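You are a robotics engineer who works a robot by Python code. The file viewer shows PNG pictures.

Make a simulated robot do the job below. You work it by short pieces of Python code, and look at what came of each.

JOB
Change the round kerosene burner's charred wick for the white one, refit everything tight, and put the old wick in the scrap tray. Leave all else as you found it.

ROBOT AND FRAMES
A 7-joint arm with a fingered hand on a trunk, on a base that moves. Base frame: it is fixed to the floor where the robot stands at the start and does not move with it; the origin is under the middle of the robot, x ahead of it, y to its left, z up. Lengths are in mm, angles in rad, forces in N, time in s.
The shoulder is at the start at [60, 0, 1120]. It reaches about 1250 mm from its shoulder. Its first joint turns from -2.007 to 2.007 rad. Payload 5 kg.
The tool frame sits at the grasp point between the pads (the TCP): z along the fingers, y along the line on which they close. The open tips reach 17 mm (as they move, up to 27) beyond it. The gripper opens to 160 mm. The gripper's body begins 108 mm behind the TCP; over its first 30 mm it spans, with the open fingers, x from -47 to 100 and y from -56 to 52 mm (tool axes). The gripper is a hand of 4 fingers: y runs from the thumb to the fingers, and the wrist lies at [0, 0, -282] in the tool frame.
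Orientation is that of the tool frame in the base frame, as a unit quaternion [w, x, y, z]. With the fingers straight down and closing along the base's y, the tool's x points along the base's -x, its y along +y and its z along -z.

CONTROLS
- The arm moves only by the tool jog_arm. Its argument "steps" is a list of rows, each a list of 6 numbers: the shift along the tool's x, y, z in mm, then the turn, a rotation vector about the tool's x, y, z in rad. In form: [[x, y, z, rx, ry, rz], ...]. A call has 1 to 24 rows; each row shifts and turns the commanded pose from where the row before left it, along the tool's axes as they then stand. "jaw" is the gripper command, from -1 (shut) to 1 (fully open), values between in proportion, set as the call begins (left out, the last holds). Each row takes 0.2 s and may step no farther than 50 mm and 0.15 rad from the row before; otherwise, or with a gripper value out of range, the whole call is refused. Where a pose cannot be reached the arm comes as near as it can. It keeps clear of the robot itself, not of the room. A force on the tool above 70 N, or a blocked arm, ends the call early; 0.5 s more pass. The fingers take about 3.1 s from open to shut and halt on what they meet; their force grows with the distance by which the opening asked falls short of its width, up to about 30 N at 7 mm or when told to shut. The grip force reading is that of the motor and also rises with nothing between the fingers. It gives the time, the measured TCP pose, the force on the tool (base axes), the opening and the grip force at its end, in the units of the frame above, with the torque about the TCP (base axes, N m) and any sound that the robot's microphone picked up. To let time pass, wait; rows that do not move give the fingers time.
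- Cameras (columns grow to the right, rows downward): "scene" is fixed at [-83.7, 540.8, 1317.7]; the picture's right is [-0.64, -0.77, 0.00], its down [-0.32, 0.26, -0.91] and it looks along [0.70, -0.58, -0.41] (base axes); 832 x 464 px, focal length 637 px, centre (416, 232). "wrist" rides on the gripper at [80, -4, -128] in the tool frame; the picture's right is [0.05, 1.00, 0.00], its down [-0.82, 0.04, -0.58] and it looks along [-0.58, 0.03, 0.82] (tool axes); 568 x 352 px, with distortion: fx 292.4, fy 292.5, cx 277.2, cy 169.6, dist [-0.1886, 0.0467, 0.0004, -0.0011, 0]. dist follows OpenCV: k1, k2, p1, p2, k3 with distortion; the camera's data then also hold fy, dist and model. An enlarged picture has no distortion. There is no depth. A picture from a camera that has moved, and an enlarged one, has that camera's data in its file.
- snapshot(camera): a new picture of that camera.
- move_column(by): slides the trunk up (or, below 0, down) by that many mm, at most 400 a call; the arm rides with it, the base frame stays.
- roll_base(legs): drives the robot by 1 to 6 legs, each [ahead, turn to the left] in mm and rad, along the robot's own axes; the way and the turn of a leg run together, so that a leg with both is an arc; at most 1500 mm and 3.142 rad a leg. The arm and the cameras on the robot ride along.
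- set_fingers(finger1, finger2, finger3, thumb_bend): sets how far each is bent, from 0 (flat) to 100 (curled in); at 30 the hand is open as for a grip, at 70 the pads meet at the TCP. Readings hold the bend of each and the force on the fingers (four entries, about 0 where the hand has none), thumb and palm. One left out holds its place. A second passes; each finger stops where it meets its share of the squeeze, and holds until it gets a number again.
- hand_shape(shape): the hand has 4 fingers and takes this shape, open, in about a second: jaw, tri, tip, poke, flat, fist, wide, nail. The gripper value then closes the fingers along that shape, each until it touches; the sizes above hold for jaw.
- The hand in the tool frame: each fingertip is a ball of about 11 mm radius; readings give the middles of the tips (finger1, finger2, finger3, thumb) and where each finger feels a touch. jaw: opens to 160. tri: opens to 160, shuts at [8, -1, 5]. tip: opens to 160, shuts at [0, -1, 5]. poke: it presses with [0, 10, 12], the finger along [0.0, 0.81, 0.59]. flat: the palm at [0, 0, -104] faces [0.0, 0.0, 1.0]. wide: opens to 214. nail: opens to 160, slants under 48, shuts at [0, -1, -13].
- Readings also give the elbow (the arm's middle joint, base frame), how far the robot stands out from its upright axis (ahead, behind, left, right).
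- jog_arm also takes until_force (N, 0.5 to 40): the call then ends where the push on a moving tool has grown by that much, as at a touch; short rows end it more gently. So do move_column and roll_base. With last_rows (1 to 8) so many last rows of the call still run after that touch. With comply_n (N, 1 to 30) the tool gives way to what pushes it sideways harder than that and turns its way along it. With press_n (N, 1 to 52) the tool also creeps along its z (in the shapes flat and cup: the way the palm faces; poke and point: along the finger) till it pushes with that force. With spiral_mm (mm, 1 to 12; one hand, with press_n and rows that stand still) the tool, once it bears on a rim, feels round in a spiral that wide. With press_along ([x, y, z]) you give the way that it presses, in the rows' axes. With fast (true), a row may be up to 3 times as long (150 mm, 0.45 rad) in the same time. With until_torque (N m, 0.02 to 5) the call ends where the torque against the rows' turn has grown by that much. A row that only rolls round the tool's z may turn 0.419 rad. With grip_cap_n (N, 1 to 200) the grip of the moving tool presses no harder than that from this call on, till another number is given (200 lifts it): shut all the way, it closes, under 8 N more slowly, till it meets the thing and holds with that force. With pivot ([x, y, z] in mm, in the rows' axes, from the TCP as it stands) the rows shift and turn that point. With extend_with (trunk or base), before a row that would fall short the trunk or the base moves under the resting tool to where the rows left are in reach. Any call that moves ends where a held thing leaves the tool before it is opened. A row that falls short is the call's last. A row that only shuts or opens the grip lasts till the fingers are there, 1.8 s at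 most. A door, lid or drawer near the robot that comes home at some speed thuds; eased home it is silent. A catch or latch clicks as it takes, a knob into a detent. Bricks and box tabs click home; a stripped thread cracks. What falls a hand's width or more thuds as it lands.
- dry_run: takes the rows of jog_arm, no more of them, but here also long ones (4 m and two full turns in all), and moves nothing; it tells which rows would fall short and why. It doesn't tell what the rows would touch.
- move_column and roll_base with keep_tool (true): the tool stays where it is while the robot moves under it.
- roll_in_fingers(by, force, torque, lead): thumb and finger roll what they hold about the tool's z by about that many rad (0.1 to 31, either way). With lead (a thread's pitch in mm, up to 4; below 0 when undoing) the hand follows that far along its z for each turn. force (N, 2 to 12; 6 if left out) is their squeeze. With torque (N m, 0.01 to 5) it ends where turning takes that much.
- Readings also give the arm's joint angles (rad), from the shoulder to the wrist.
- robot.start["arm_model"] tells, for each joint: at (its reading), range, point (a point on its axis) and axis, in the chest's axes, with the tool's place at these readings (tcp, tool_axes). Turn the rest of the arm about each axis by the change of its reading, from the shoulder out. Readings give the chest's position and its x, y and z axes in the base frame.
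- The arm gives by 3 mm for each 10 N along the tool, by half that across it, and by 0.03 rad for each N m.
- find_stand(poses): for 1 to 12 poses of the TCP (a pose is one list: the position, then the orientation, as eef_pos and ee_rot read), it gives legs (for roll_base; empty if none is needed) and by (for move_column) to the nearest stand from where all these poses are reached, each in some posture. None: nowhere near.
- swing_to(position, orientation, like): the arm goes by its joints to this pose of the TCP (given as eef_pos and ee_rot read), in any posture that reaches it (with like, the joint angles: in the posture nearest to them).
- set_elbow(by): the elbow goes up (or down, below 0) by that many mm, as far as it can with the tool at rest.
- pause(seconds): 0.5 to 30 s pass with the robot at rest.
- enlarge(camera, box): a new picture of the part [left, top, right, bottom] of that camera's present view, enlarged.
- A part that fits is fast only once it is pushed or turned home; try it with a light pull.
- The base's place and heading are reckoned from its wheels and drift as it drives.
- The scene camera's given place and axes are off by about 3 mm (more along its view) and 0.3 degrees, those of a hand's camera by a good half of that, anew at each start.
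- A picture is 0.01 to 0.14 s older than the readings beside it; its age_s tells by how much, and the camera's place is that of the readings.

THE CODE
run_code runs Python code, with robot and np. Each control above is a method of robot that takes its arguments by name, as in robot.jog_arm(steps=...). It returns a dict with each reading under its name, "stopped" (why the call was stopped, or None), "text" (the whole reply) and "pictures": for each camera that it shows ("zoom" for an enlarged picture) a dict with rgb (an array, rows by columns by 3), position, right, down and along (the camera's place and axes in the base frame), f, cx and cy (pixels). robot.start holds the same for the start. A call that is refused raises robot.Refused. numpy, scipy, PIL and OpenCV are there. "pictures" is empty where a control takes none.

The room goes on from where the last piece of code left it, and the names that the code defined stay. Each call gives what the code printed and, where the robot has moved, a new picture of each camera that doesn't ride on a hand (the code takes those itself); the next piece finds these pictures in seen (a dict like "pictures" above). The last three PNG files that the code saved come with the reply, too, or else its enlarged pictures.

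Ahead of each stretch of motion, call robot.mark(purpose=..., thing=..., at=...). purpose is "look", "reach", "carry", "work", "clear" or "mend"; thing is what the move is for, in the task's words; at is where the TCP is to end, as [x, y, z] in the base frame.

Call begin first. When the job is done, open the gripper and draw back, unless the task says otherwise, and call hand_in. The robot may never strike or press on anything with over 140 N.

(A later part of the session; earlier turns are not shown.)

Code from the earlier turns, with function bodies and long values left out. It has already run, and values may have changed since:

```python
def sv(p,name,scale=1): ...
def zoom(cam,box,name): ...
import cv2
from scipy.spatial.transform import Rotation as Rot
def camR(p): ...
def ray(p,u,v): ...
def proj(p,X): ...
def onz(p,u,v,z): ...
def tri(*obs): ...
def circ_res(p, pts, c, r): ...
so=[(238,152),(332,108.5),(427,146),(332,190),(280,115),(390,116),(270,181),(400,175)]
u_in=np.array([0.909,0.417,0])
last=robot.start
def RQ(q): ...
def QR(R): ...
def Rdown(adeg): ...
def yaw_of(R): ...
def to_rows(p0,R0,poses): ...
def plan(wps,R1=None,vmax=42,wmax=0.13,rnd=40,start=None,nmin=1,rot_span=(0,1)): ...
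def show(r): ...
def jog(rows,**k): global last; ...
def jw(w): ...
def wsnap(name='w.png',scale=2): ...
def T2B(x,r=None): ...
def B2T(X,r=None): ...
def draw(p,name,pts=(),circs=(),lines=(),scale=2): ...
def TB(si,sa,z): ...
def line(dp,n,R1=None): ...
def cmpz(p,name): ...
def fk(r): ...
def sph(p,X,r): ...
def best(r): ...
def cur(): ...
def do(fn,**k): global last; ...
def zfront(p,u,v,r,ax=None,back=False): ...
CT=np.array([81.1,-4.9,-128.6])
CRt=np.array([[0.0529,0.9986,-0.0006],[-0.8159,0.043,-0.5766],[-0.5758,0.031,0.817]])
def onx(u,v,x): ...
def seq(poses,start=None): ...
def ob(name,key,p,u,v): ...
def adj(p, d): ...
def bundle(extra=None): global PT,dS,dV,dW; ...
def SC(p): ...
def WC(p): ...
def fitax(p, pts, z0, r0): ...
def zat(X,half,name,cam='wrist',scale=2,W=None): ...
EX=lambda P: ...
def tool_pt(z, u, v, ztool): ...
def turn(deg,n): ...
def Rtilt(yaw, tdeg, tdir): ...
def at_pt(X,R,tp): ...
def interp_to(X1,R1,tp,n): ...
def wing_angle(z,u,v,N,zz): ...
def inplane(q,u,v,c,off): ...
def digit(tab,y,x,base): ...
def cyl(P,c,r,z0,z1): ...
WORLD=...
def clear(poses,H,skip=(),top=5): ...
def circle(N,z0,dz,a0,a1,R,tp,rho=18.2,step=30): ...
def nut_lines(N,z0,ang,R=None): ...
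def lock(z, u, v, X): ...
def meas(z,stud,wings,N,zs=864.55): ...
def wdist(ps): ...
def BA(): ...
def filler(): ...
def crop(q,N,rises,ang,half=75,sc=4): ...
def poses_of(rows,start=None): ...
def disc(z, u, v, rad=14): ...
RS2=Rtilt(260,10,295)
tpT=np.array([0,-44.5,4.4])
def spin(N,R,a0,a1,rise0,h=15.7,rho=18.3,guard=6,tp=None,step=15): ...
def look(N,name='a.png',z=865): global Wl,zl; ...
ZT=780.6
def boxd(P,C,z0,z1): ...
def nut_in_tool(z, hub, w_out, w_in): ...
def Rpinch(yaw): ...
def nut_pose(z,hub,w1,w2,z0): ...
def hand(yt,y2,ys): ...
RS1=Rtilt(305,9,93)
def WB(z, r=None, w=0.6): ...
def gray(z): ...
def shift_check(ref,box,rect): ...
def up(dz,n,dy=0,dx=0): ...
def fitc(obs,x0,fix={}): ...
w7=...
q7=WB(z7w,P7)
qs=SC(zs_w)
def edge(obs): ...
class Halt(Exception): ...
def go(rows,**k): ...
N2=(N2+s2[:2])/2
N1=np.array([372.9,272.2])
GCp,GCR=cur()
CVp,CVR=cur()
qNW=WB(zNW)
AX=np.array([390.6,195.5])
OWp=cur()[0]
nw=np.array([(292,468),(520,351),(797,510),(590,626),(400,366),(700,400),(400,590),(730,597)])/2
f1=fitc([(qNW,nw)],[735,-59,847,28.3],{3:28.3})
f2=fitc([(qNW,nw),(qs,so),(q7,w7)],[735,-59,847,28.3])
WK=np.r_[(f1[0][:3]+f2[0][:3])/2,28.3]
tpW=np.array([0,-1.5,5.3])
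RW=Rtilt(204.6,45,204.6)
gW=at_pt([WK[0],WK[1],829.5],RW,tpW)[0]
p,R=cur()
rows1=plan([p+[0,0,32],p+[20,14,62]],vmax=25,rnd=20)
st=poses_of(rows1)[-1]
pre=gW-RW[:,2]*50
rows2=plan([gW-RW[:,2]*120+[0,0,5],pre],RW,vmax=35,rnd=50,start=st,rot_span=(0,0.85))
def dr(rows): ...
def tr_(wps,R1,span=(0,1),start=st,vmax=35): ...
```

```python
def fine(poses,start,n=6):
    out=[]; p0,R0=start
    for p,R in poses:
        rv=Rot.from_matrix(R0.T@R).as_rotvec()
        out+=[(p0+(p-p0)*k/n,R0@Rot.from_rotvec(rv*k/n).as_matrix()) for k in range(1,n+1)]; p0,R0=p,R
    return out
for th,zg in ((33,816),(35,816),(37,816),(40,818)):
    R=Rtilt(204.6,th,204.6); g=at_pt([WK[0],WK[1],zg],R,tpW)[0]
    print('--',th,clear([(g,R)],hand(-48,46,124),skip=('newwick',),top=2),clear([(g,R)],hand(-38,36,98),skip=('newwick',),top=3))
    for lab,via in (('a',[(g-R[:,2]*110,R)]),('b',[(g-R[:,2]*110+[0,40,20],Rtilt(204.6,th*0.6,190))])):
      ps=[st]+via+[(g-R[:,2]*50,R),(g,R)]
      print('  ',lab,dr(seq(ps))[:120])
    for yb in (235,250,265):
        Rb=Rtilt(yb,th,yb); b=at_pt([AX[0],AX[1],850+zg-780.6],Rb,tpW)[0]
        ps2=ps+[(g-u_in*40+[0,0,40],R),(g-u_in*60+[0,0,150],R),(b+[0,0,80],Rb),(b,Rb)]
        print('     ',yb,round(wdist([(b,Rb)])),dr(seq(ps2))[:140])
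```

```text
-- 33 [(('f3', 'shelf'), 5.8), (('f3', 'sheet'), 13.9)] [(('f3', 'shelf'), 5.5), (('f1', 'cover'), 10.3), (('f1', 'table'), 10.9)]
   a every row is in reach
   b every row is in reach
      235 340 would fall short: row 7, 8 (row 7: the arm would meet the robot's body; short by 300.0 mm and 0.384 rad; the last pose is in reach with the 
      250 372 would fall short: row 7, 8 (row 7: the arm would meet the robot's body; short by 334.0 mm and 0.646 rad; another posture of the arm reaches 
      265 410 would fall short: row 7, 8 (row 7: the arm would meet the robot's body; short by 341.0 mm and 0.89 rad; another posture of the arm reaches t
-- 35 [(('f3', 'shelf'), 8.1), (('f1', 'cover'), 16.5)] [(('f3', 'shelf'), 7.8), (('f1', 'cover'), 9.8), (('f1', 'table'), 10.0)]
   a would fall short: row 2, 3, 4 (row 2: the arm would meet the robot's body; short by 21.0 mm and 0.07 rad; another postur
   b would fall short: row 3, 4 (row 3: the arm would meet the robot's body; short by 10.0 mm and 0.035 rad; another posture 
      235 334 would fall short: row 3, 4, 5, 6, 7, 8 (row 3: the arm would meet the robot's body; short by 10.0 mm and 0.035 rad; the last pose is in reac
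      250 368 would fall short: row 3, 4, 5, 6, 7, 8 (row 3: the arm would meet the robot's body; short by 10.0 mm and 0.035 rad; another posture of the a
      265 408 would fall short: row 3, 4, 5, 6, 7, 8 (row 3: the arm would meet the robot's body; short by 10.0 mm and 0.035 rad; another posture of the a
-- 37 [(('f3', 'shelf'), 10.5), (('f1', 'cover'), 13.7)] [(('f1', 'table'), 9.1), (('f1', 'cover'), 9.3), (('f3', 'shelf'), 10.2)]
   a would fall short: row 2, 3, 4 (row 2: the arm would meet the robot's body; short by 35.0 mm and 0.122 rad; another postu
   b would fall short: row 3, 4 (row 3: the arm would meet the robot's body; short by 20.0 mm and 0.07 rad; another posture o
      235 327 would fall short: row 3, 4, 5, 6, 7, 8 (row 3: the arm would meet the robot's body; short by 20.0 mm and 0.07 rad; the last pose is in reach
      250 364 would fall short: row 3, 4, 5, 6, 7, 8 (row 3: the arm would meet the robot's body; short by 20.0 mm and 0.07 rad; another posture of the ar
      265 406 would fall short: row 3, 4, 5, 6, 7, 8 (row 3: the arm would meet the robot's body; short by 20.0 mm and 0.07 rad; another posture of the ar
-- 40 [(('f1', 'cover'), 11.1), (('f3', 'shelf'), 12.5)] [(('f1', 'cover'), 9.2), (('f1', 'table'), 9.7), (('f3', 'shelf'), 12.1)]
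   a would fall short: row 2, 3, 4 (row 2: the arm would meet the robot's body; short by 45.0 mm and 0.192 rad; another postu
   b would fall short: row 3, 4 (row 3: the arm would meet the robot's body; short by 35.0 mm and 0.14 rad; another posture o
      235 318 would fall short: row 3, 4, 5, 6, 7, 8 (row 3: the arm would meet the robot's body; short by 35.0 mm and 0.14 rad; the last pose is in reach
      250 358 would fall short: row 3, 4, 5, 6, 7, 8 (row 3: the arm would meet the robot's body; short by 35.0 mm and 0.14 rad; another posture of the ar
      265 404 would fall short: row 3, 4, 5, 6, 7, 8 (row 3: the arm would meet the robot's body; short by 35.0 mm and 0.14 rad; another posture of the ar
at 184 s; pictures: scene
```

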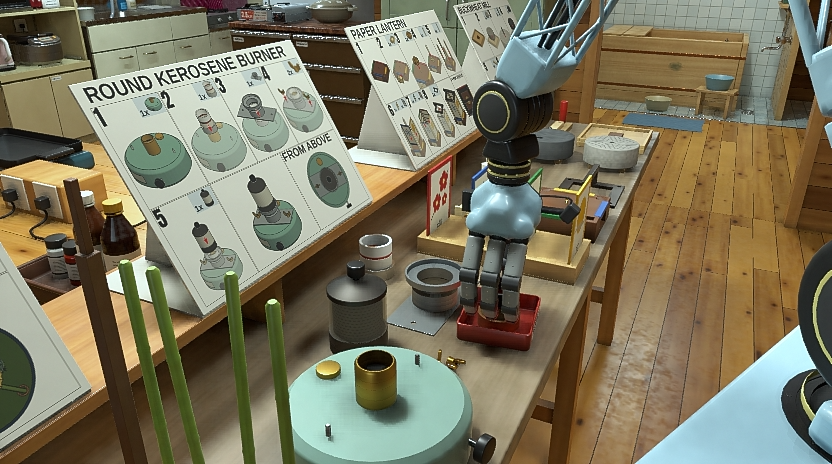

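```python
p,R=cur(); sh=np.array(last['chest position'])+[60,0,0]
def about(a,P=p+[0,0,150],R=R):
    Z=Rot.from_euler('z',a,degrees=True).as_matrix(); return sh+Z@(P-sh),Z@R
for sgn in (-1,1):
    ps=[(p+[0,0,150],R)]+[about(sgn*a) for a in range(5,111,5)]
    print(sgn,dr(seq(ps))[:260])
print(robot.start['text'][-600:])
sv(seen['scene'],'a.png',1.5)
```

```text
-1 would fall short: row 18, 19, 20, 21, 22, 23 (row 18: the arm would meet the robot's body; short by 46.0 mm and 0.087 rad; another posture of the arm reaches the last pose; with extend_with the robot looks for a place from which the rows are in reach)
1 would fall short: row 22, 23 (row 22: the arm would meet the robot's body; short by 23.0 mm and 0.052 rad; another posture of the arm reaches the last pose; with extend_with the robot looks for a place from which the rows are in reach)
t_force: [0.6, 0.5, -0.2]
moment: [0.01, 0.01, 0.0]
grip_width: 159.9
grasp_force: 0.1
shape: jaw
bend: [30.0, 30.0, 30.0, 30.0]
finger forces: [0.0, 0.0, 0.0, 0.0, 0.0, 0.1]
fingertips: [[30.6, 90.1, 6.5], [-0.5, 89.3, 6.8], [-30.3, 90.2, 7.0], [0.6, -91.8, 4.3]]
joint angles: [-0.094, 0.281, 0.211, 1.904, -0.072, 0.963, -1.232]
elbow: [236.7, 24.2, 1587.3]
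trunk travel left (down, up): [-475.0, 515.0]
robot x, y, heading: [4.3, 0.2, -0.002]
stands out: [682.0, 310.0, 350.0, 350.0]
chest position: [0.4, 0.6, 1119.5]
chest axes: [[1.0, 0.0, -0.0001], [0.0, 1.0, -0.0001], [0.0001, 0.0001, 1.0]]
at 184 s; pictures: scene, a.png
```

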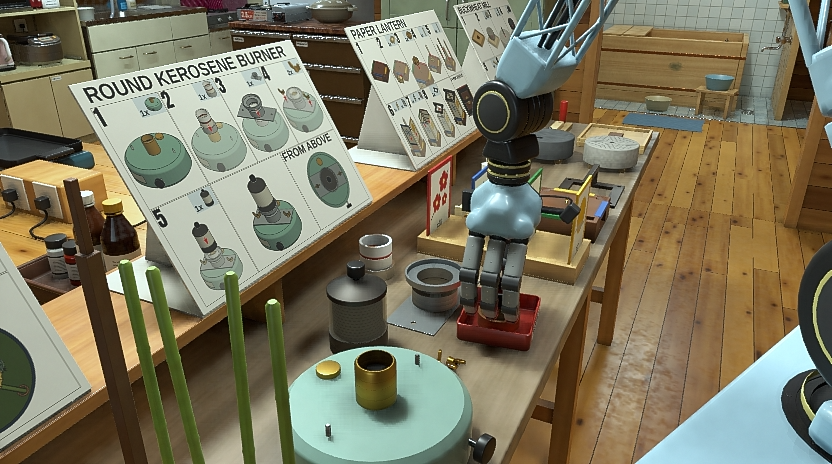

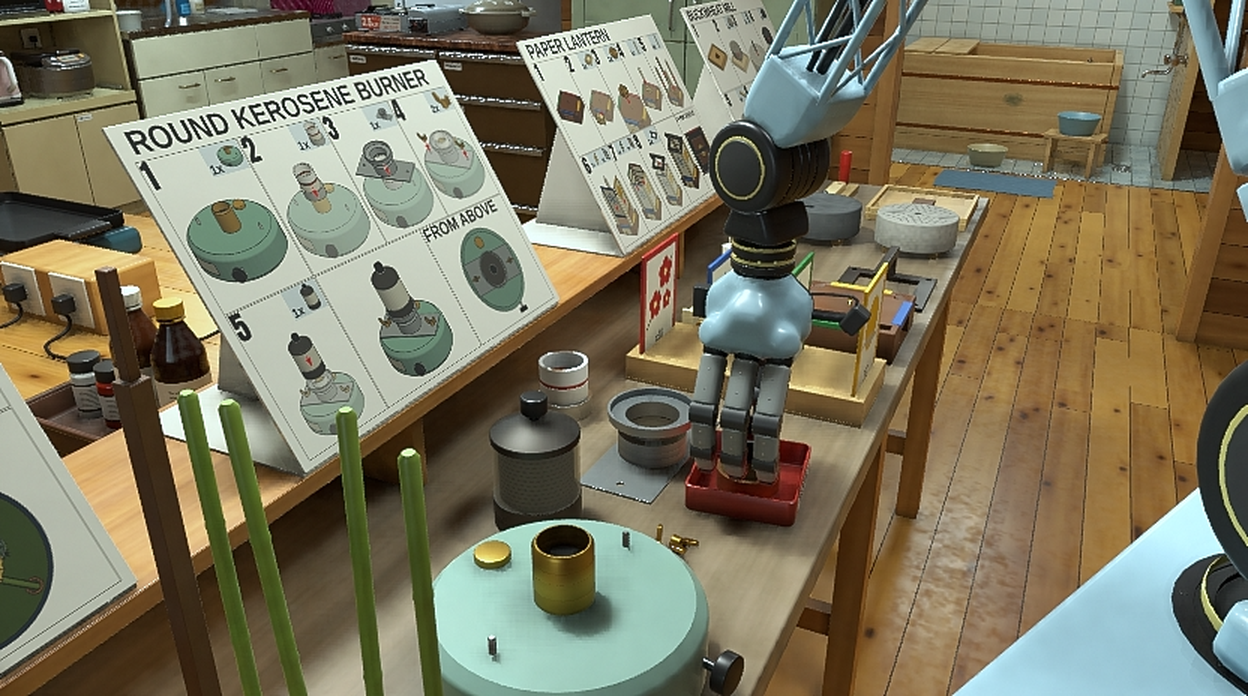

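```python
for th,zg in ((37,816),(45,829)):
    R=Rtilt(204.6,th,204.6); g=at_pt([WK[0],WK[1],zg],R,tpW)[0]
    for t1,d1,y1 in ((20,250,204.6),(28,245,204.6),(25,270,204.6),(32,235,204.6),(25,150,204.6),(20,250,190)):
        ps=[st,(np.array([590,-95,925.]),Rtilt(y1,t1,d1)),(g-R[:,2]*90,R),(g,R)]
        print(th,t1,d1,y1,dr(seq(ps))[:130])
```

```text
37 20 250 204.6 would fall short: row 3, 4 (row 3: the arm would meet the robot's body; short by 25.0 mm and 0.122 rad; another posture of the arm
37 28 245 204.6 would fall short: row 3, 4 (row 3: the arm would meet the robot's body; short by 37.0 mm and 0.157 rad; another posture of the arm
37 25 270 204.6 would fall short: row 3, 4 (row 3: the arm would meet the robot's body; short by 18.0 mm and 0.122 rad; another posture of the arm
37 32 235 204.6 would fall short: row 3, 4 (row 3: the arm would meet the robot's body; short by 89.0 mm and 0.279 rad; another posture of the arm
37 25 150 204.6 would fall short: row 3, 4 (row 3: the arm would meet the robot's body; short by 22.0 mm and 0.122 rad; another posture of the arm
37 20 250 190 would fall short: row 3, 4 (row 3: the arm would meet the robot's body; short by 20.0 mm and 0.122 rad; another posture of the arm
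45 20 250 204.6 would fall short: row 3, 4 (row 3: the arm would meet the robot's body; short by 43.0 mm and 0.279 rad; another posture of the arm
45 28 245 204.6 would fall short: row 3, 4 (row 3: the arm would meet the robot's body; short by 62.0 mm and 0.367 rad; another posture of the arm
45 25 270 204.6 would fall short: row 3, 4 (row 3: the arm would meet the robot's body; short by 41.0 mm and 0.314 rad; another posture of the arm
45 32 235 204.6 would fall short: row 3, 4 (row 3: the arm would meet the robot's body; short by 87.0 mm and 0.401 rad; another posture of the arm
45 25 150 204.6 would fall short: row 3, 4 (row 3: the arm would meet the robot's body; short by 43.0 mm and 0.314 rad; another posture of the arm
45 20 250 190 would fall short: row 3, 4 (row 3: the arm would meet the robot's body; short by 40.0 mm and 0.314 rad; another posture of the arm
at 184 s; pictures: scene
```

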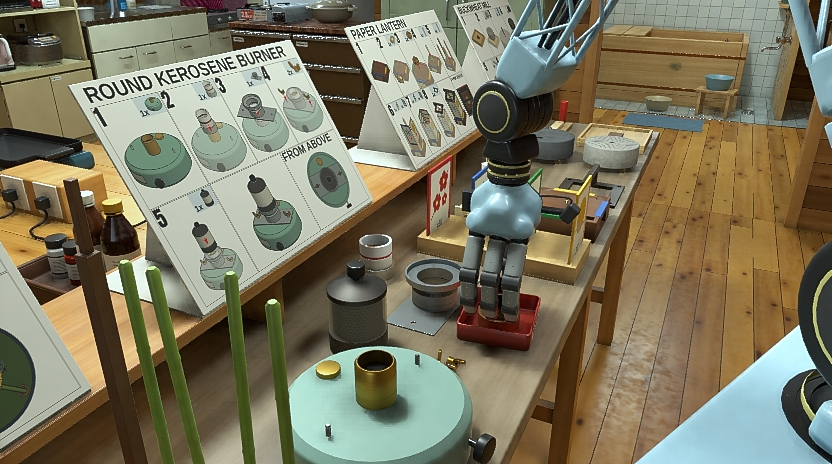

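```python
cb=np.array([last['chest position'][0],last['chest position'][1],0])
def emu(ps,turn=0,shift=(0,0,0)):
    Z=Rot.from_euler('z',-turn,degrees=True).as_matrix()
    return [(cb+Z@(p-np.array(shift)-cb),Z@R) for p,R in ps]
th,zg=37,816
R=Rtilt(204.6,th,204.6); g=at_pt([WK[0],WK[1],zg],R,tpW)[0]
ps=[st,(g-R[:,2]*110,R),(g,R),(g-u_in*40+[0,0,40],R),(g-u_in*60+[0,0,150],R)]
for turn,shift in [(-15,(0,0,0)),(-30,(0,0,0)),(20,(0,0,0)),(0,(-100,0,0)),(0,(80,0,0)),(0,(0,0,-80)),(0,(0,0,100)),(0,(0,0,200))]:
    print(turn,shift,dr(seq([st]+emu(ps,turn,shift)))[:150])
```

```text
-15 (0, 0, 0) every row is in reach
-30 (0, 0, 0) every row is in reach
20 (0, 0, 0) would fall short: row 3, 4, 5, 6 (row 3: the arm would meet the robot's body; short by 61.0 mm and 0.227 rad; another posture of the arm reaches the l
0 (-100, 0, 0) every row is in reach
0 (80, 0, 0) would fall short: row 3, 4, 5, 6 (row 3: the arm would meet the robot's body; short by 55.0 mm and 0.192 rad; another posture of the arm reaches the l
0 (0, 0, -80) would fall short: row 3, 4, 5 (row 3: the arm would meet the robot's body; short by 4.0 mm and 0.017 rad; another posture of the arm reaches the last 
0 (0, 0, 100) would fall short: row 3, 4, 5, 6 (row 3: the arm would meet the robot's body; short by 57.0 mm and 0.209 rad; another posture of the arm reaches the l
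0 (0, 0, 200) would fall short: row 3 (row 3: the arm would meet the robot's body; short by 52.0 mm and 0.192 rad; another posture of the arm reaches the last pose;
at 184 s; pictures: scene
```

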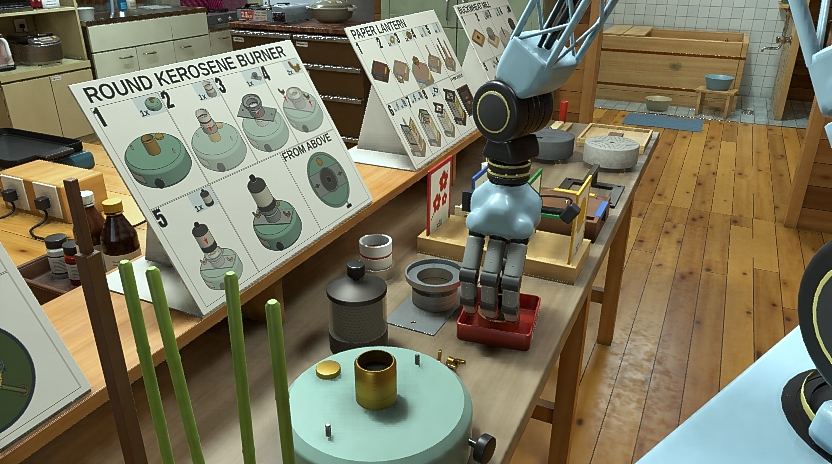

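```python
def plan_all(yb):
    Rb=Rtilt(yb,th,yb); b=at_pt([AX[0],AX[1],850+zg-780.6],Rb,tpW)[0]
    A=ps+[(b+[0,0,80],Rb),(b,Rb),(b+[0,0,80],Rb),(CVp+[0,0,100],CVR),(CVp,CVR),(CVp+[0,0,150],CVR),(GCp+[0,0,80],GCR)]
    return A
def plan_nuts():
    return [(np.r_[450,40,900.],Rdown(260)),(np.r_[457,42,800.],Rpinch(300)),(np.r_[457,42,950.],Rpinch(300)),(np.r_[N1,950],Rpinch(305)),(np.r_[N1,873],Rpinch(305)),
      circle(N1,869,0,200,201,RS1,tpT)[0],(np.r_[N1,950],Rpinch(290)),(np.r_[445,20,950.],Rpinch(280)),(np.r_[445,20,800.],Rpinch(280)),(np.r_[445,20,950.],Rpinch(280)),(np.r_[N2,873],Rpinch(308)),circle(N2,869,0,200,201,RS2,tpT)[0]]
for turn,shift in [(-20,(0,0,0)),(-30,(0,0,0)),(0,(-130,0,0)),(-15,(-70,10,0)),(-20,(-120,20,0))]:
    print('==',turn,shift)
    for yb in (204.6,225,250): print('  ',yb,dr(seq([st]+emu(plan_all(yb),turn,shift)))[:120])
    print('   nuts',dr(seq([st]+emu(plan_nuts(),turn,shift)))[:120])
```

```text
== -20 (0, 0, 0)
   204.6 would fall short: row 7, 8, 9 (row 7: joint 4 at its end (1 is at the shoulder); short by 79.0 mm and 0.0 rad; another p
   225 would fall short: row 7, 8, 9, 10 (row 7: the arm would meet the robot's body; short by 260.0 mm and 0.227 rad; another 
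   250 would fall short: row 7, 8, 9, 10 (row 7: the arm would meet the robot's body; short by 269.0 mm and 0.524 rad; another 
   nuts every row is in reach
== -30 (0, 0, 0)
   204.6 would fall short: row 7, 8, 9 (row 7: joint 4 at its end (1 is at the shoulder); short by 64.0 mm and 0.0 rad; another p
   225 would fall short: row 7, 8, 9 (row 7: joint 4 at its end (1 is at the shoulder); short by 30.0 mm and 0.017 rad; another
   250 every row is in reach
   nuts every row is in reach
== 0 (-130, 0, 0)
   204.6 every row is in reach
   225 would fall short: row 7, 8, 9 (row 7: the arm would meet the robot's body; short by 142.0 mm and 0.122 rad; another post
   250 would fall short: row 7, 8, 9, 10 (row 7: the arm would meet the robot's body; short by 246.0 mm and 0.489 rad; another 
   nuts would fall short: row 4 (row 4: the arm would meet the robot's body; short by 43.0 mm and 0.0 rad; another posture of th
== -15 (-70, 10, 0)
   204.6 every row is in reach
   225 would fall short: row 7, 8, 9 (row 7: the arm would meet the robot's body; short by 135.0 mm and 0.122 rad; another post
   250 would fall short: row 7, 8, 9 (row 7: the arm would meet the robot's body; short by 177.0 mm and 0.349 rad; another post
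   nuts every row is in reach
== -20 (-120, 20, 0)
   204.6 every row is in reach
   225 every row is in reach
   250 every row is in reach
   nuts every row is in reach
at 184 s; pictures: scene
```

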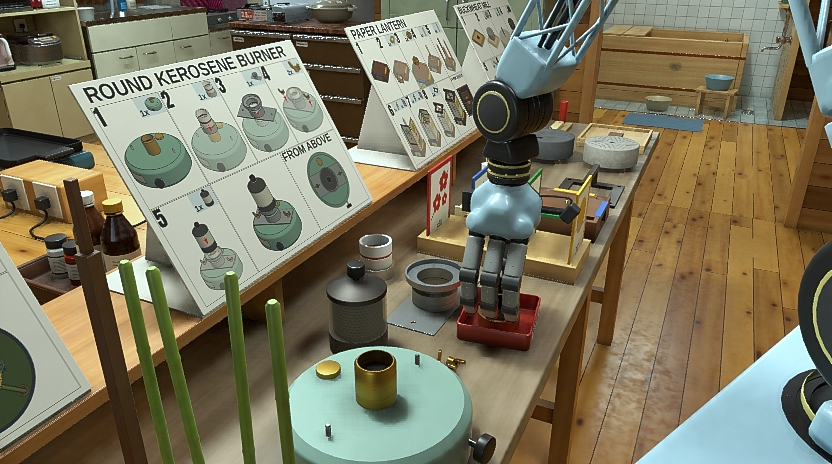

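```python
robot.mark(purpose='clear',thing='charred wick',at=st[0].tolist())
go(rows1)
Wa=wsnap('a.png'); Pa=last; qa=WB(Wa)
robot.mark(purpose='reach',thing='white wick',at=g.tolist())
do('roll_base',legs=[[-120,-0.35]],keep_tool=True)
print(last['robot x, y, heading'],last['chest position'],cur()[0],fk(last)[0])
Wb=wsnap('b.png'); Pb=last; qb=WB(Wb)
```

```text
t 184.9 pos [495.8 -89.1 902. ] yaw 208.2 z [-0.0053, 0.0048, -1.0] F [-0.1, -0.1, -0.6] M [-0.03, 0.02, -0.01] w 80.3 gf 0.0 stop None
   ff [0.1, 0.0, 0.0, 0.2, 0.0, 0.1] tips [[29.6, 49.5, 6.8], [-0.6, 50.6, 6.0], [-29.6, 50.2, 5.6], [0.1, -53.5, 4.8]] q [0.49, 0.403, 0.377, 2.121, -0.23, 0.66, -2.019]
t 188.5 pos [499.6 -90.3 901.4] yaw 207.8 z [0.0, 0.0, -1.0] F [0.0, 0.1, 0.9] M [-0.03, 0.01, -0.01] w 80.3 gf 0.1 stop None
   ff [0.0, 0.1, 0.0, 0.1, 0.0, 0.0] tips [[29.6, 49.5, 6.8], [-0.6, 50.6, 6.0], [-29.6, 50.2, 5.6], [0.1, -53.5, 4.8]] q [0.138, 0.602, 0.464, 1.806, -0.351, 0.817, -1.904]
[-204.1, 17.6, -0.345] [-207.2, 19.6, 1079.1] [498.27 -89.94 901.15] [497.69 -89.78 901.05]
at 188 s; pictures: scene, a.png, b.png
```

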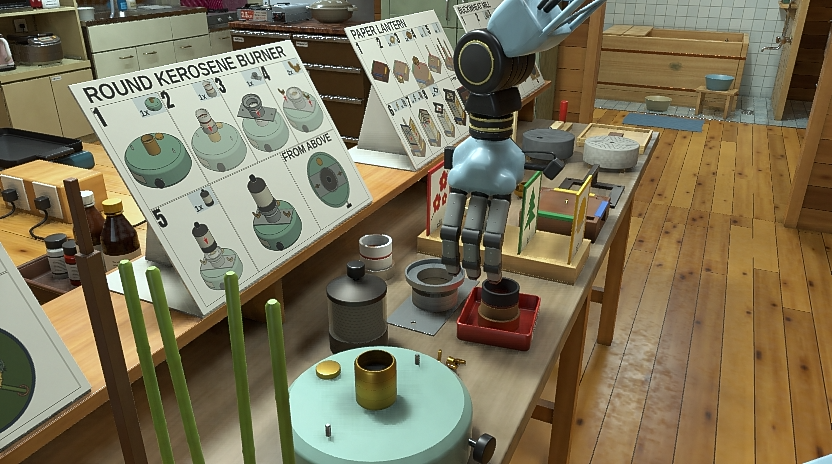

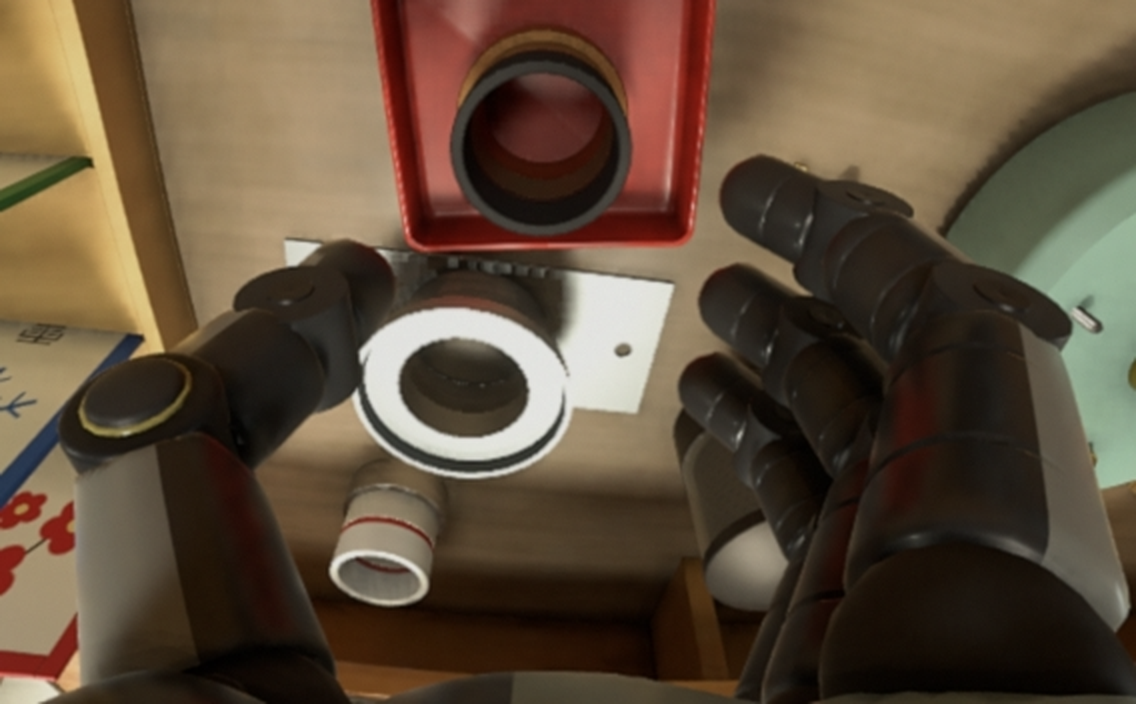

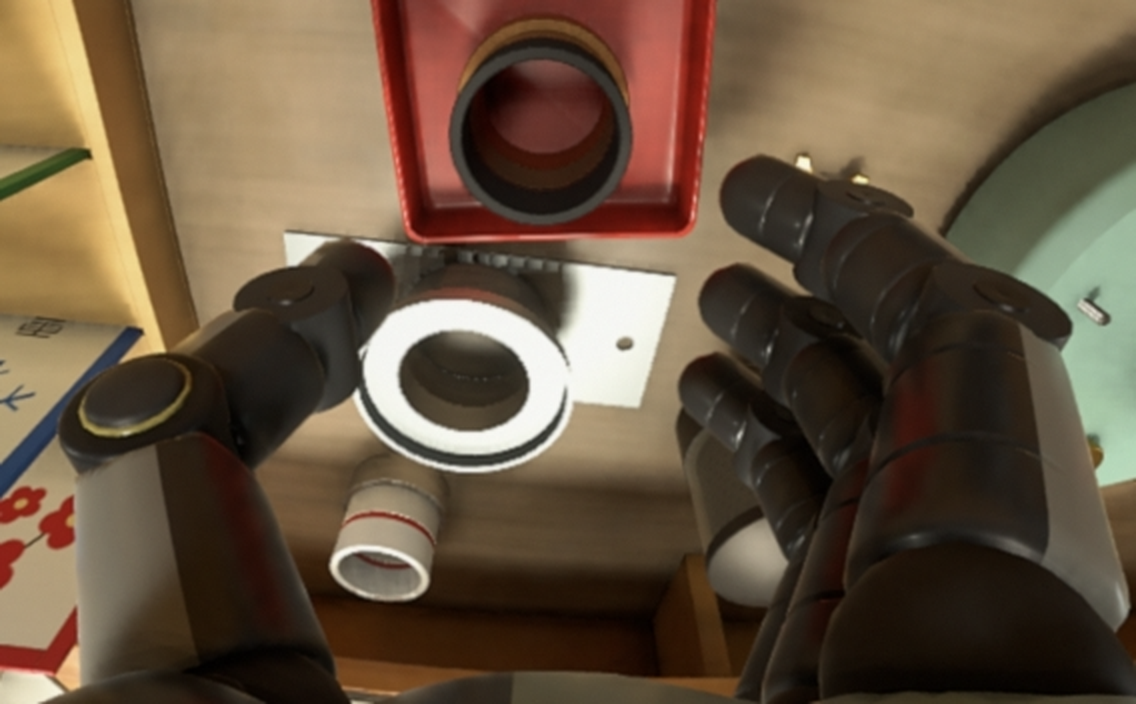

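```python
pts=[((285,239),784),((674,282),784),((637,413),784),((623,350),784),((92,162),816),((143,338),816),((1098,327),864.5),((380,577),847),((541,143),850),((464,386),828)]
ga=gray(Wa).astype('uint8'); gb=gray(Wb).astype('uint8')
P0=np.array([np.array(a)/2-0.5 for a,z in pts],'float32').reshape(-1,1,2)
P1_,stt,err=cv2.calcOpticalFlowPyrLK(ga,gb,P0,P0+np.float32([0.5,-3.5]),winSize=(15,15),maxLevel=1,flags=cv2.OPTFLOW_USE_INITIAL_FLOW)
for (a,z),b in zip(pts,P1_[:,0]):
    A=onz(qa,a[0]/2,a[1]/2,z); B=onz(qb,b[0]+0.5,b[1]+0.5,z); print(A,B-A)
```

```text
[ 593.09 -180.02  784.  ] [-1.54 -4.15  0.  ]
[517.58  -7.26 784.  ] [-1.25 -3.2   0.  ]
[596.55  27.8  784.  ] [-0.59 -3.04  0.  ]
[564.19  -5.03 784.  ] [-0.9  -3.54  0.  ]
[ 579.38 -261.5   816.  ] [-1.71 -3.9   0.  ]
[ 661.11 -224.79  816.  ] [-1.41 -3.96  0.  ]
[407.53 118.99 864.5 ] [-0.13 -3.42  0.  ]
[733.61 -61.73 847.  ] [-1.27 -6.33  0.  ]
[ 475.65 -106.41  850.  ] [ 0.11 -2.9   0.  ]
[593.44 -77.33 828.  ] [-1.47 -2.51  0.  ]
at 188 s; pictures: none, as the robot has not moved
```

```python
OZ=Rot.from_euler('z',0.0033).as_matrix(); Oc=np.array([550,-50,0.]); Ot=np.array([1.0,3.5,0])
def odo(p): return OZ@(np.array(p,float)-Oc)+Oc+Ot
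_best0=best
def best(r):
    p,R=_best0(r)
    return (odo(p),OZ@R) if r['time']>186 else (p,R)
def cur(): return best(last)
def WB(z,r=None,w=0.6):
    r=r or last; p,R=best(r); q=dict(z); pos=np.array(z['position'],float); C=camR(z)
    if r['time']>186: pos=odo(pos); C=C@OZ.T
    q['position']=(1-w)*pos+w*(p+R@CT); M=(1-w)*C+w*(CRt@R.T); q['right'],q['down'],q['along']=M; return adj(q,dW)
def zat(X,half,name,cam='wrist',scale=2,W=None):
    p=robot.snapshot(camera=cam)['pictures'][cam] if W is None else W
    u,v=proj(SC(p) if cam=='scene' else WB(p),X)[0]; H,Wd=p['rgb'].shape[:2]; hv=half*H/Wd
    u=np.clip(u,half,Wd-half); v=np.clip(v,hv,H-hv)
    z=robot.enlarge(camera=cam,box=[int(round(u-half)),int(round(v-hv)),int(round(u+half)),int(round(v+hv))])['pictures']['zoom']
    if name: sv(z,name,scale if cam=='wrist' else 1)
    return z
def lock(z,u,v,X):
    q=WB(z); o,d=ray(q,u,v); X=np.array(X,float); q=dict(q); q['position']=np.array(q['position'])+(X-(o+d*np.dot(X-o,d))); return q
WC=WB
WORLD['robot']=lambda P:np.linalg.norm(P[:,:2]-np.array(last['chest position'][:2]),axis=1)-300
def wdist(ps): return min(np.linalg.norm(p-R[:,2]*282-np.array(last['chest position'])-np.array(last['chest axes'][0])*60) for p,R in ps)
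th,zg=38,817.5
RW=Rtilt(204.6,th,204.6); gW=at_pt([WK[0],WK[1],zg],RW,tpW)[0]
print(clear([cur()],hand(-90,88,124),top=3))
do('hand_shape',shape='tip')
pre=gW-RW[:,2]*55
rows=plan([gW-RW[:,2]*125+[0,0,5],pre],RW,vmax=30,rnd=50,rot_span=(0,0.85))
print(len(rows),clear(poses_of(rows),hand(-60,58,124),top=4),clear(poses_of(rows)[:4],hand(-90,88,124),top=2))
go(rows,jaw=jw(80))
Wl=wsnap(); zl=zat(np.r_[WK[:2],825],85,'a.png',W=Wl); print(cur()[0],pre)
```

```text
[(('thumb', 'oldwick'), 62.1), (('f2', 'oldwick'), 68.6), (('f3', 'chimney'), 69.7)]
t 189.4 pos [499.6 -90.  901.4] yaw 207.8 z [-0.0005, 0.0019, -1.0] F [0.7, 0.1, 0.0] M [0.01, 0.01, -0.01] w 159.5 gf 0.0 stop None
   ff [0.0, 0.1, 0.0, 0.0, 0.0, 0.0] tips [[29.8, 121.3, -12.0], [-0.5, 90.1, 5.8], [-29.9, 118.3, -8.2], [-0.3, -90.8, 5.5]] q [0.14, 0.602, 0.464, 1.806, -0.351, 0.817, -1.906]
10 [(('f3', 'shelf'), 19.1), (('f3', 'sheet'), 24.4), (('f2', 'newwick'), 26.8), (('thumb', 'newwick'), 26.9)] [(('f3', 'chimney'), 38.9), (('f2', 'chimney'), 57.7)]
t 192.0 pos [701.2 -79.3 866.3] yaw 204.5 z [0.5627, 0.2514, -0.7875] F [-0.7, 0.1, 0.1] M [0.01, 0.02, 0.0] w 80.9 gf 0.0 stop None
   ff [0.0, 0.1, 0.0, 0.1, 0.1, 0.1] tips [[29.8, 125.6, -15.0], [-0.6, 50.4, 5.6], [-30.0, 124.8, -14.9], [0.4, -54.9, 4.1]] q [0.311, 0.878, 0.653, 1.67, -0.265, 0.192, -2.086]
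[701.97 -74.91 865.33] [701.44 -75.79 865.02]
at 192 s; pictures: scene, w.png, a.png
```

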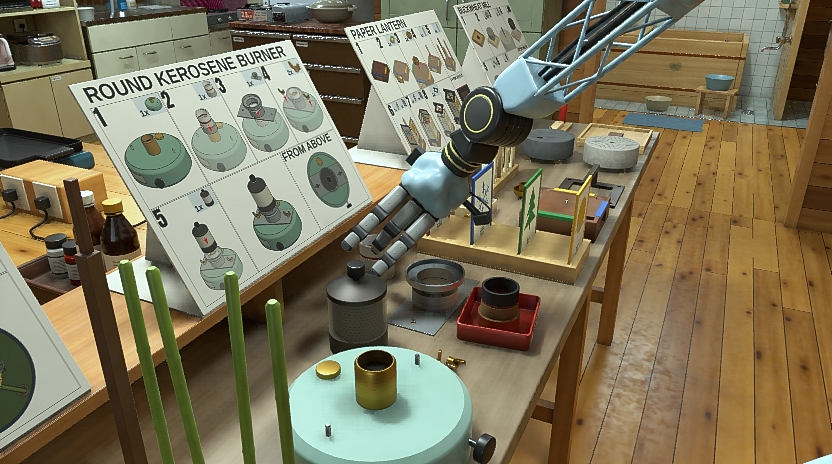

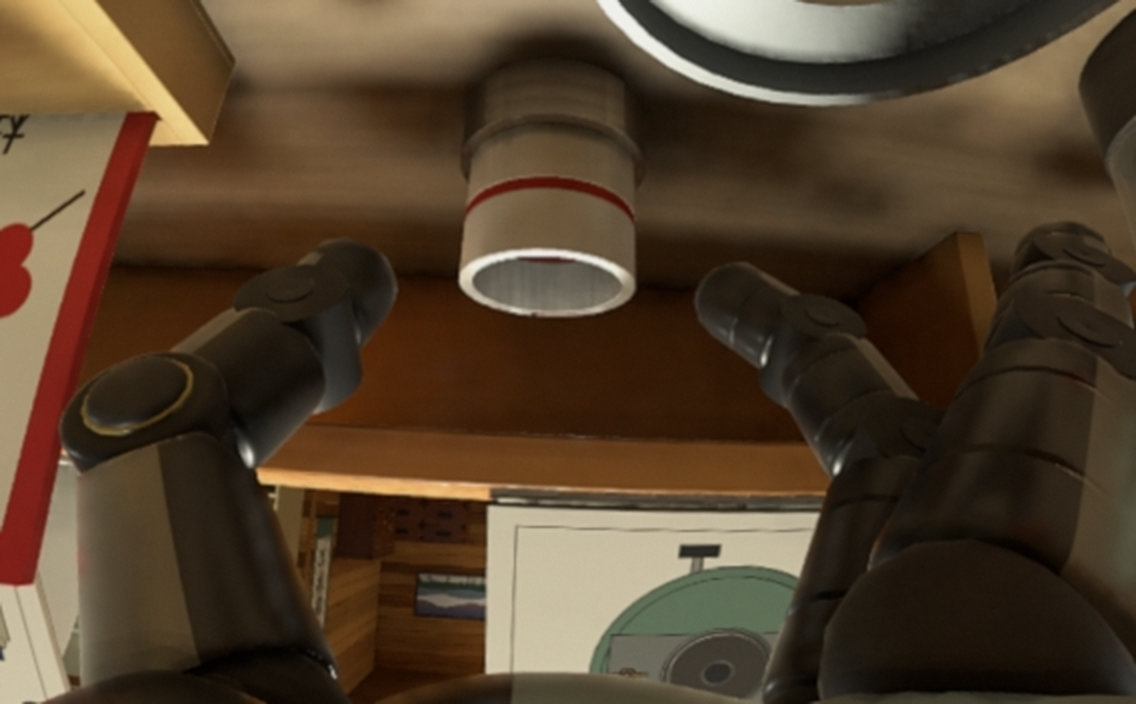

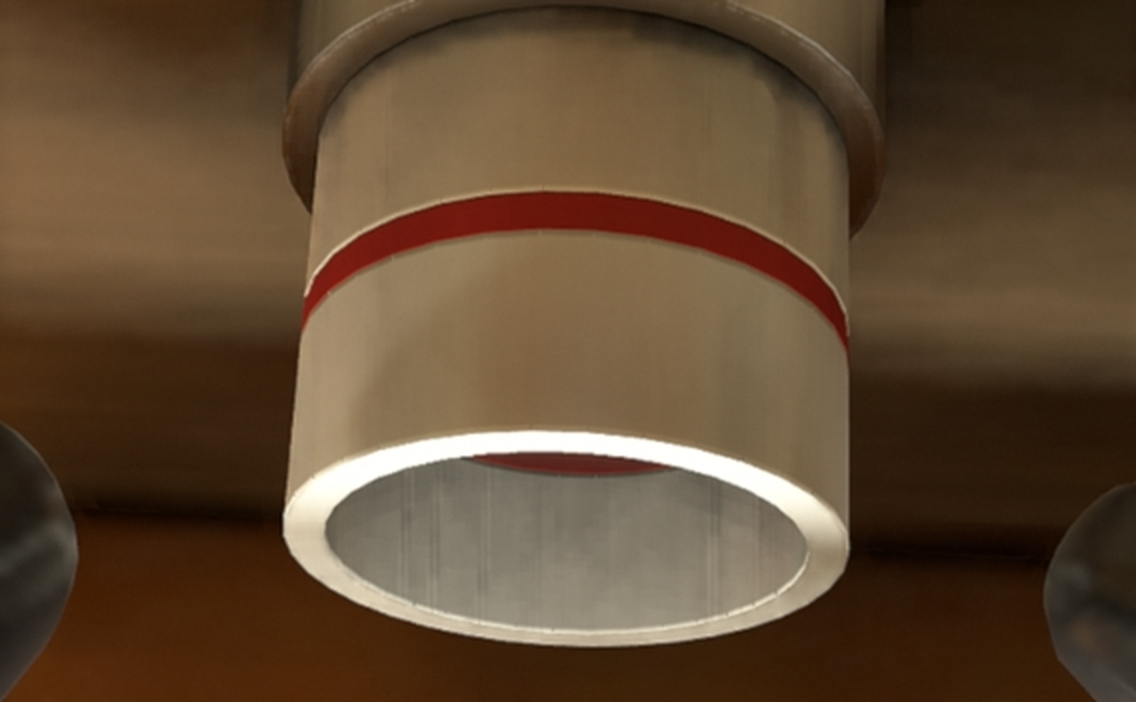

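```python
import inspect
print(cur()); print(gW, RW, WK)
```

```text
(array([701.97, -74.91, 865.33]), array([[-0.72, -0.42,  0.56],
       [-0.33,  0.91,  0.25],
       [-0.62, -0.  , -0.79]]))
[732.23 -61.69 821.68] [[-0.72 -0.42  0.56]
 [-0.33  0.91  0.26]
 [-0.62  0.   -0.79]] [735.82 -61.7  847.47  28.3 ]
at 192 s; pictures: none, as the robot has not moved
```

```python
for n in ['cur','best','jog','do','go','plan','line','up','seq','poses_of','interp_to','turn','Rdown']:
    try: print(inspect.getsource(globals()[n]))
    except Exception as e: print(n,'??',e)
pts=np.array([(283,530),(550,430),(849,553),(590,646)],float)
print(fitc([(WB(zl),pts/2)],[735.8,-61.7,847.5,28.3],{3:28.3}))
print(fitc([(WB(zl),pts/2)],[735.8,-61.7,847.5,28.3],{2:847.5}))
draw(WB(zl),'a.png',circs=[WK,[WK[0],WK[1],781.5,32],[WK[0],WK[1],803.5,32]])
```

```text
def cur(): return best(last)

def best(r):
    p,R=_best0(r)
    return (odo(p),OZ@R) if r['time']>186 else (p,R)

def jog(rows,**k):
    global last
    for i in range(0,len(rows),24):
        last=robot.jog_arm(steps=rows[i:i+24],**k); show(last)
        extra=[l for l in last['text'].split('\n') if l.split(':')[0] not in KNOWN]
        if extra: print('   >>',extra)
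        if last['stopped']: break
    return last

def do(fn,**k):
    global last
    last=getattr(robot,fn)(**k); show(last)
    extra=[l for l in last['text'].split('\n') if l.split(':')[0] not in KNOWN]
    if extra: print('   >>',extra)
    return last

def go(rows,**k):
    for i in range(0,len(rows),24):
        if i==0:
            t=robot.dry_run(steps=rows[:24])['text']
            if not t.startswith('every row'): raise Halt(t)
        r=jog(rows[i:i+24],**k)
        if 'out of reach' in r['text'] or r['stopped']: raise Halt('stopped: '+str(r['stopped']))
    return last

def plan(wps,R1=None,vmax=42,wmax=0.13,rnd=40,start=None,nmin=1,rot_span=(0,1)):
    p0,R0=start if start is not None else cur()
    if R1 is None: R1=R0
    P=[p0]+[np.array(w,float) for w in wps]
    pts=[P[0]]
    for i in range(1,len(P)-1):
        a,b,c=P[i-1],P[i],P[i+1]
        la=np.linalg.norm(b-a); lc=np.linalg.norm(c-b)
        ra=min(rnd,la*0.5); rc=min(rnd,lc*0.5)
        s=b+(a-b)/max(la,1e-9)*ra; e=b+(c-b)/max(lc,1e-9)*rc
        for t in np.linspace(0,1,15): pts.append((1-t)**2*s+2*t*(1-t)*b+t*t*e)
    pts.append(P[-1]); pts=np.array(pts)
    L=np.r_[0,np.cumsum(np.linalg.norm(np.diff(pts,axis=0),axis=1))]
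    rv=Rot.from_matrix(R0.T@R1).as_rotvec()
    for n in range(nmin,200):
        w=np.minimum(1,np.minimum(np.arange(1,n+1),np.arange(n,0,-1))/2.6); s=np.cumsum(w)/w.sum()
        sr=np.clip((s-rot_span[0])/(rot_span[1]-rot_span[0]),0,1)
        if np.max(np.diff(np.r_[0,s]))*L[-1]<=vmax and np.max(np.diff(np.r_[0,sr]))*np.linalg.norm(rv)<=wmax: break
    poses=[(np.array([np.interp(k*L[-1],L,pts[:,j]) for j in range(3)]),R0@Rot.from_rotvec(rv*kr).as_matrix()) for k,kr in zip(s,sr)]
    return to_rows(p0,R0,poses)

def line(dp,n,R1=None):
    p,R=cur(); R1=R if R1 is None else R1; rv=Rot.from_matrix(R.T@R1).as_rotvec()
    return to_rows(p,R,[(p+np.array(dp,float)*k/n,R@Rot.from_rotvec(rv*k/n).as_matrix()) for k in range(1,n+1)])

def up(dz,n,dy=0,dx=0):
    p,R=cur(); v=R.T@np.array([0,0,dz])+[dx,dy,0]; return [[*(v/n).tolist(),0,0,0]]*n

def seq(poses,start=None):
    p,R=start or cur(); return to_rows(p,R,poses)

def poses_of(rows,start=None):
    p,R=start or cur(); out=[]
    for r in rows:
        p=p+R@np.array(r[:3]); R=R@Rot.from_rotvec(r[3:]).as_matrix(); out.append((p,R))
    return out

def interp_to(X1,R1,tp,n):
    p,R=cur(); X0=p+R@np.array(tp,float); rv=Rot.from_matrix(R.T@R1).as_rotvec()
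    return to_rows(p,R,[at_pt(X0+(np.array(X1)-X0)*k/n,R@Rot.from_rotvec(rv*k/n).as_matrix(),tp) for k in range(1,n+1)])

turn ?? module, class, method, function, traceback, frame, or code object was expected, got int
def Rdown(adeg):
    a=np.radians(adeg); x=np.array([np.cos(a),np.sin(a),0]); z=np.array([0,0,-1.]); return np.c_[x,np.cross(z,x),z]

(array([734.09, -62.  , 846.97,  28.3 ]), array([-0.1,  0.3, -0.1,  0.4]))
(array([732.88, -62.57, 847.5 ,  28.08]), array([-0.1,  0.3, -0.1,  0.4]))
at 192 s; pictures: a.png
```

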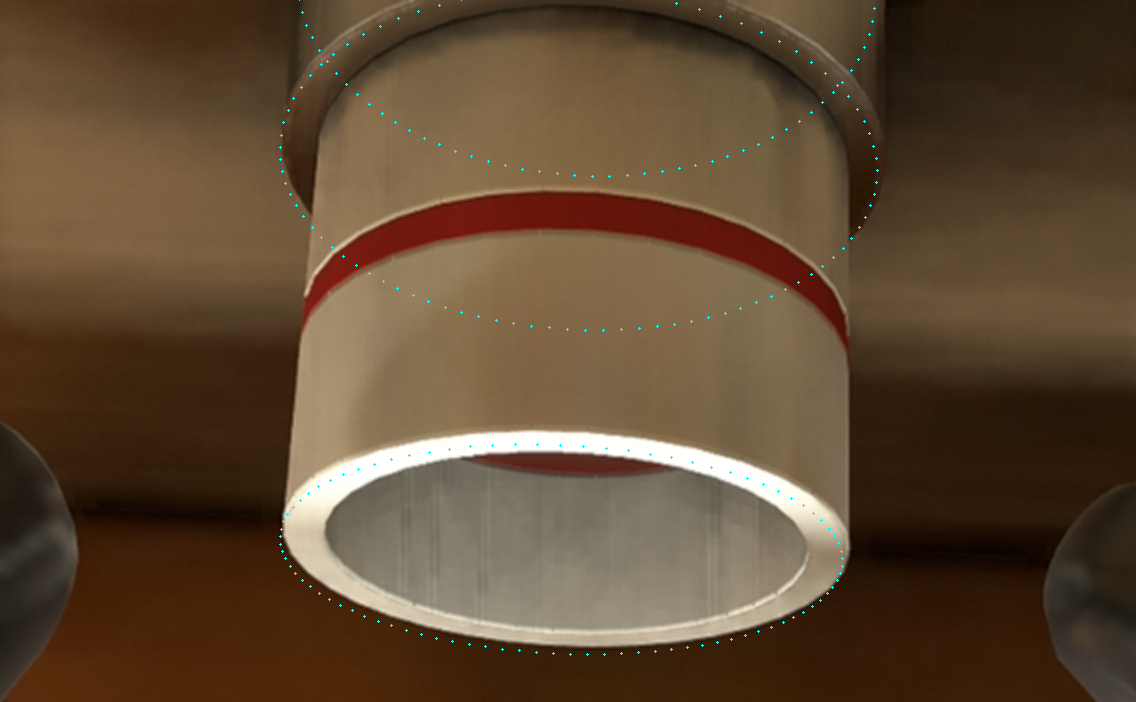

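```python
WK=np.array([734.6,-61.9,846.7,28.3])
gW=at_pt([WK[0],WK[1],817.5],RW,tpW)[0]
print(gW, cur()[0])
robot.mark(purpose='reach',thing='white wick',at=gW.round(1).tolist())
rows=plan([gW],RW,vmax=14)
print(len(rows), clear(poses_of(rows),hand(-51,50,95) if False else hand(-52,52,110),skip=('newwick',)))
jog(rows,until_force=6)
print(cur()[0]-gW)
w=wsnap('w.png')
```

```text
[731.01 -61.89 821.68] [701.97 -74.91 865.33]
6 [(('f3', 'shelf'), 11.5), (('f1', 'cover'), 11.7), (('f1', 'table'), 16.0), (('body', 'cover'), 20.0), (('f3', 'sheet'), 22.7)]
t 194.7 pos [728.9 -65.7 820.4] yaw 204.7 z [0.56, 0.2541, -0.7886] F [-0.9, 0.0, -0.3] M [0.01, 0.0, -0.01] w 80.5 gf 0.1 stop None
   ff [0.0, 0.1, 0.0, 0.0, 0.0, 0.0] tips [[29.8, 125.6, -15.0], [-0.6, 50.4, 5.6], [-30.0, 124.8, -14.9], [0.4, -54.9, 4.1]] q [0.239, 0.963, 0.606, 1.59, -0.286, 0.169, -2.07]
[-1.16  0.79 -0.65]
at 195 s; pictures: scene, w.png
```

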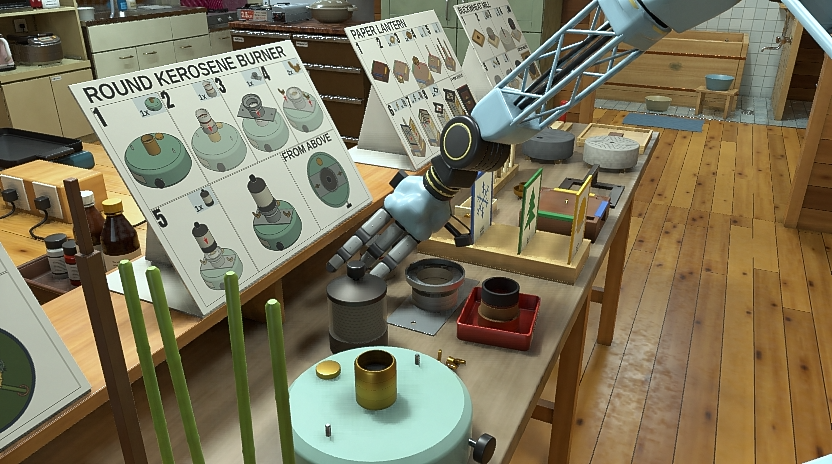

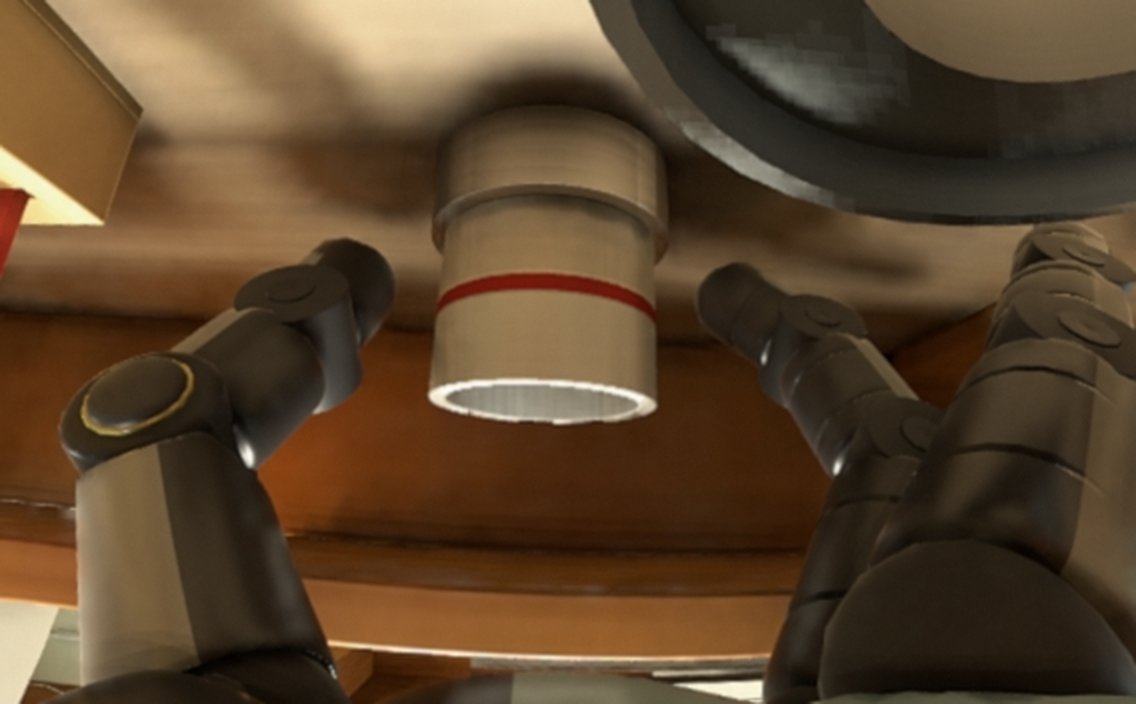

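```python
zl0=zl; WB0=None
zW2=zat(np.r_[WK[:2],815],125,'a.png',W=w)
draw(WB(zW2),'b.png',circs=[WK,[WK[0],WK[1],780.7,32],[WK[0],WK[1],802.7,32]])
p,R=cur(); print(p+R@tpW, [p+R@np.array(t) for t in last['fingertips']])
```

```text
[733.44 -61.12 816.85] [array([647.68,  39.33, 814.09]), array([712.37, -13.69, 816.81]), array([690.85,  58.43, 850.81]), array([ 754.78, -110.08,  817.73])]
at 195 s; pictures: a.png, b.png
```

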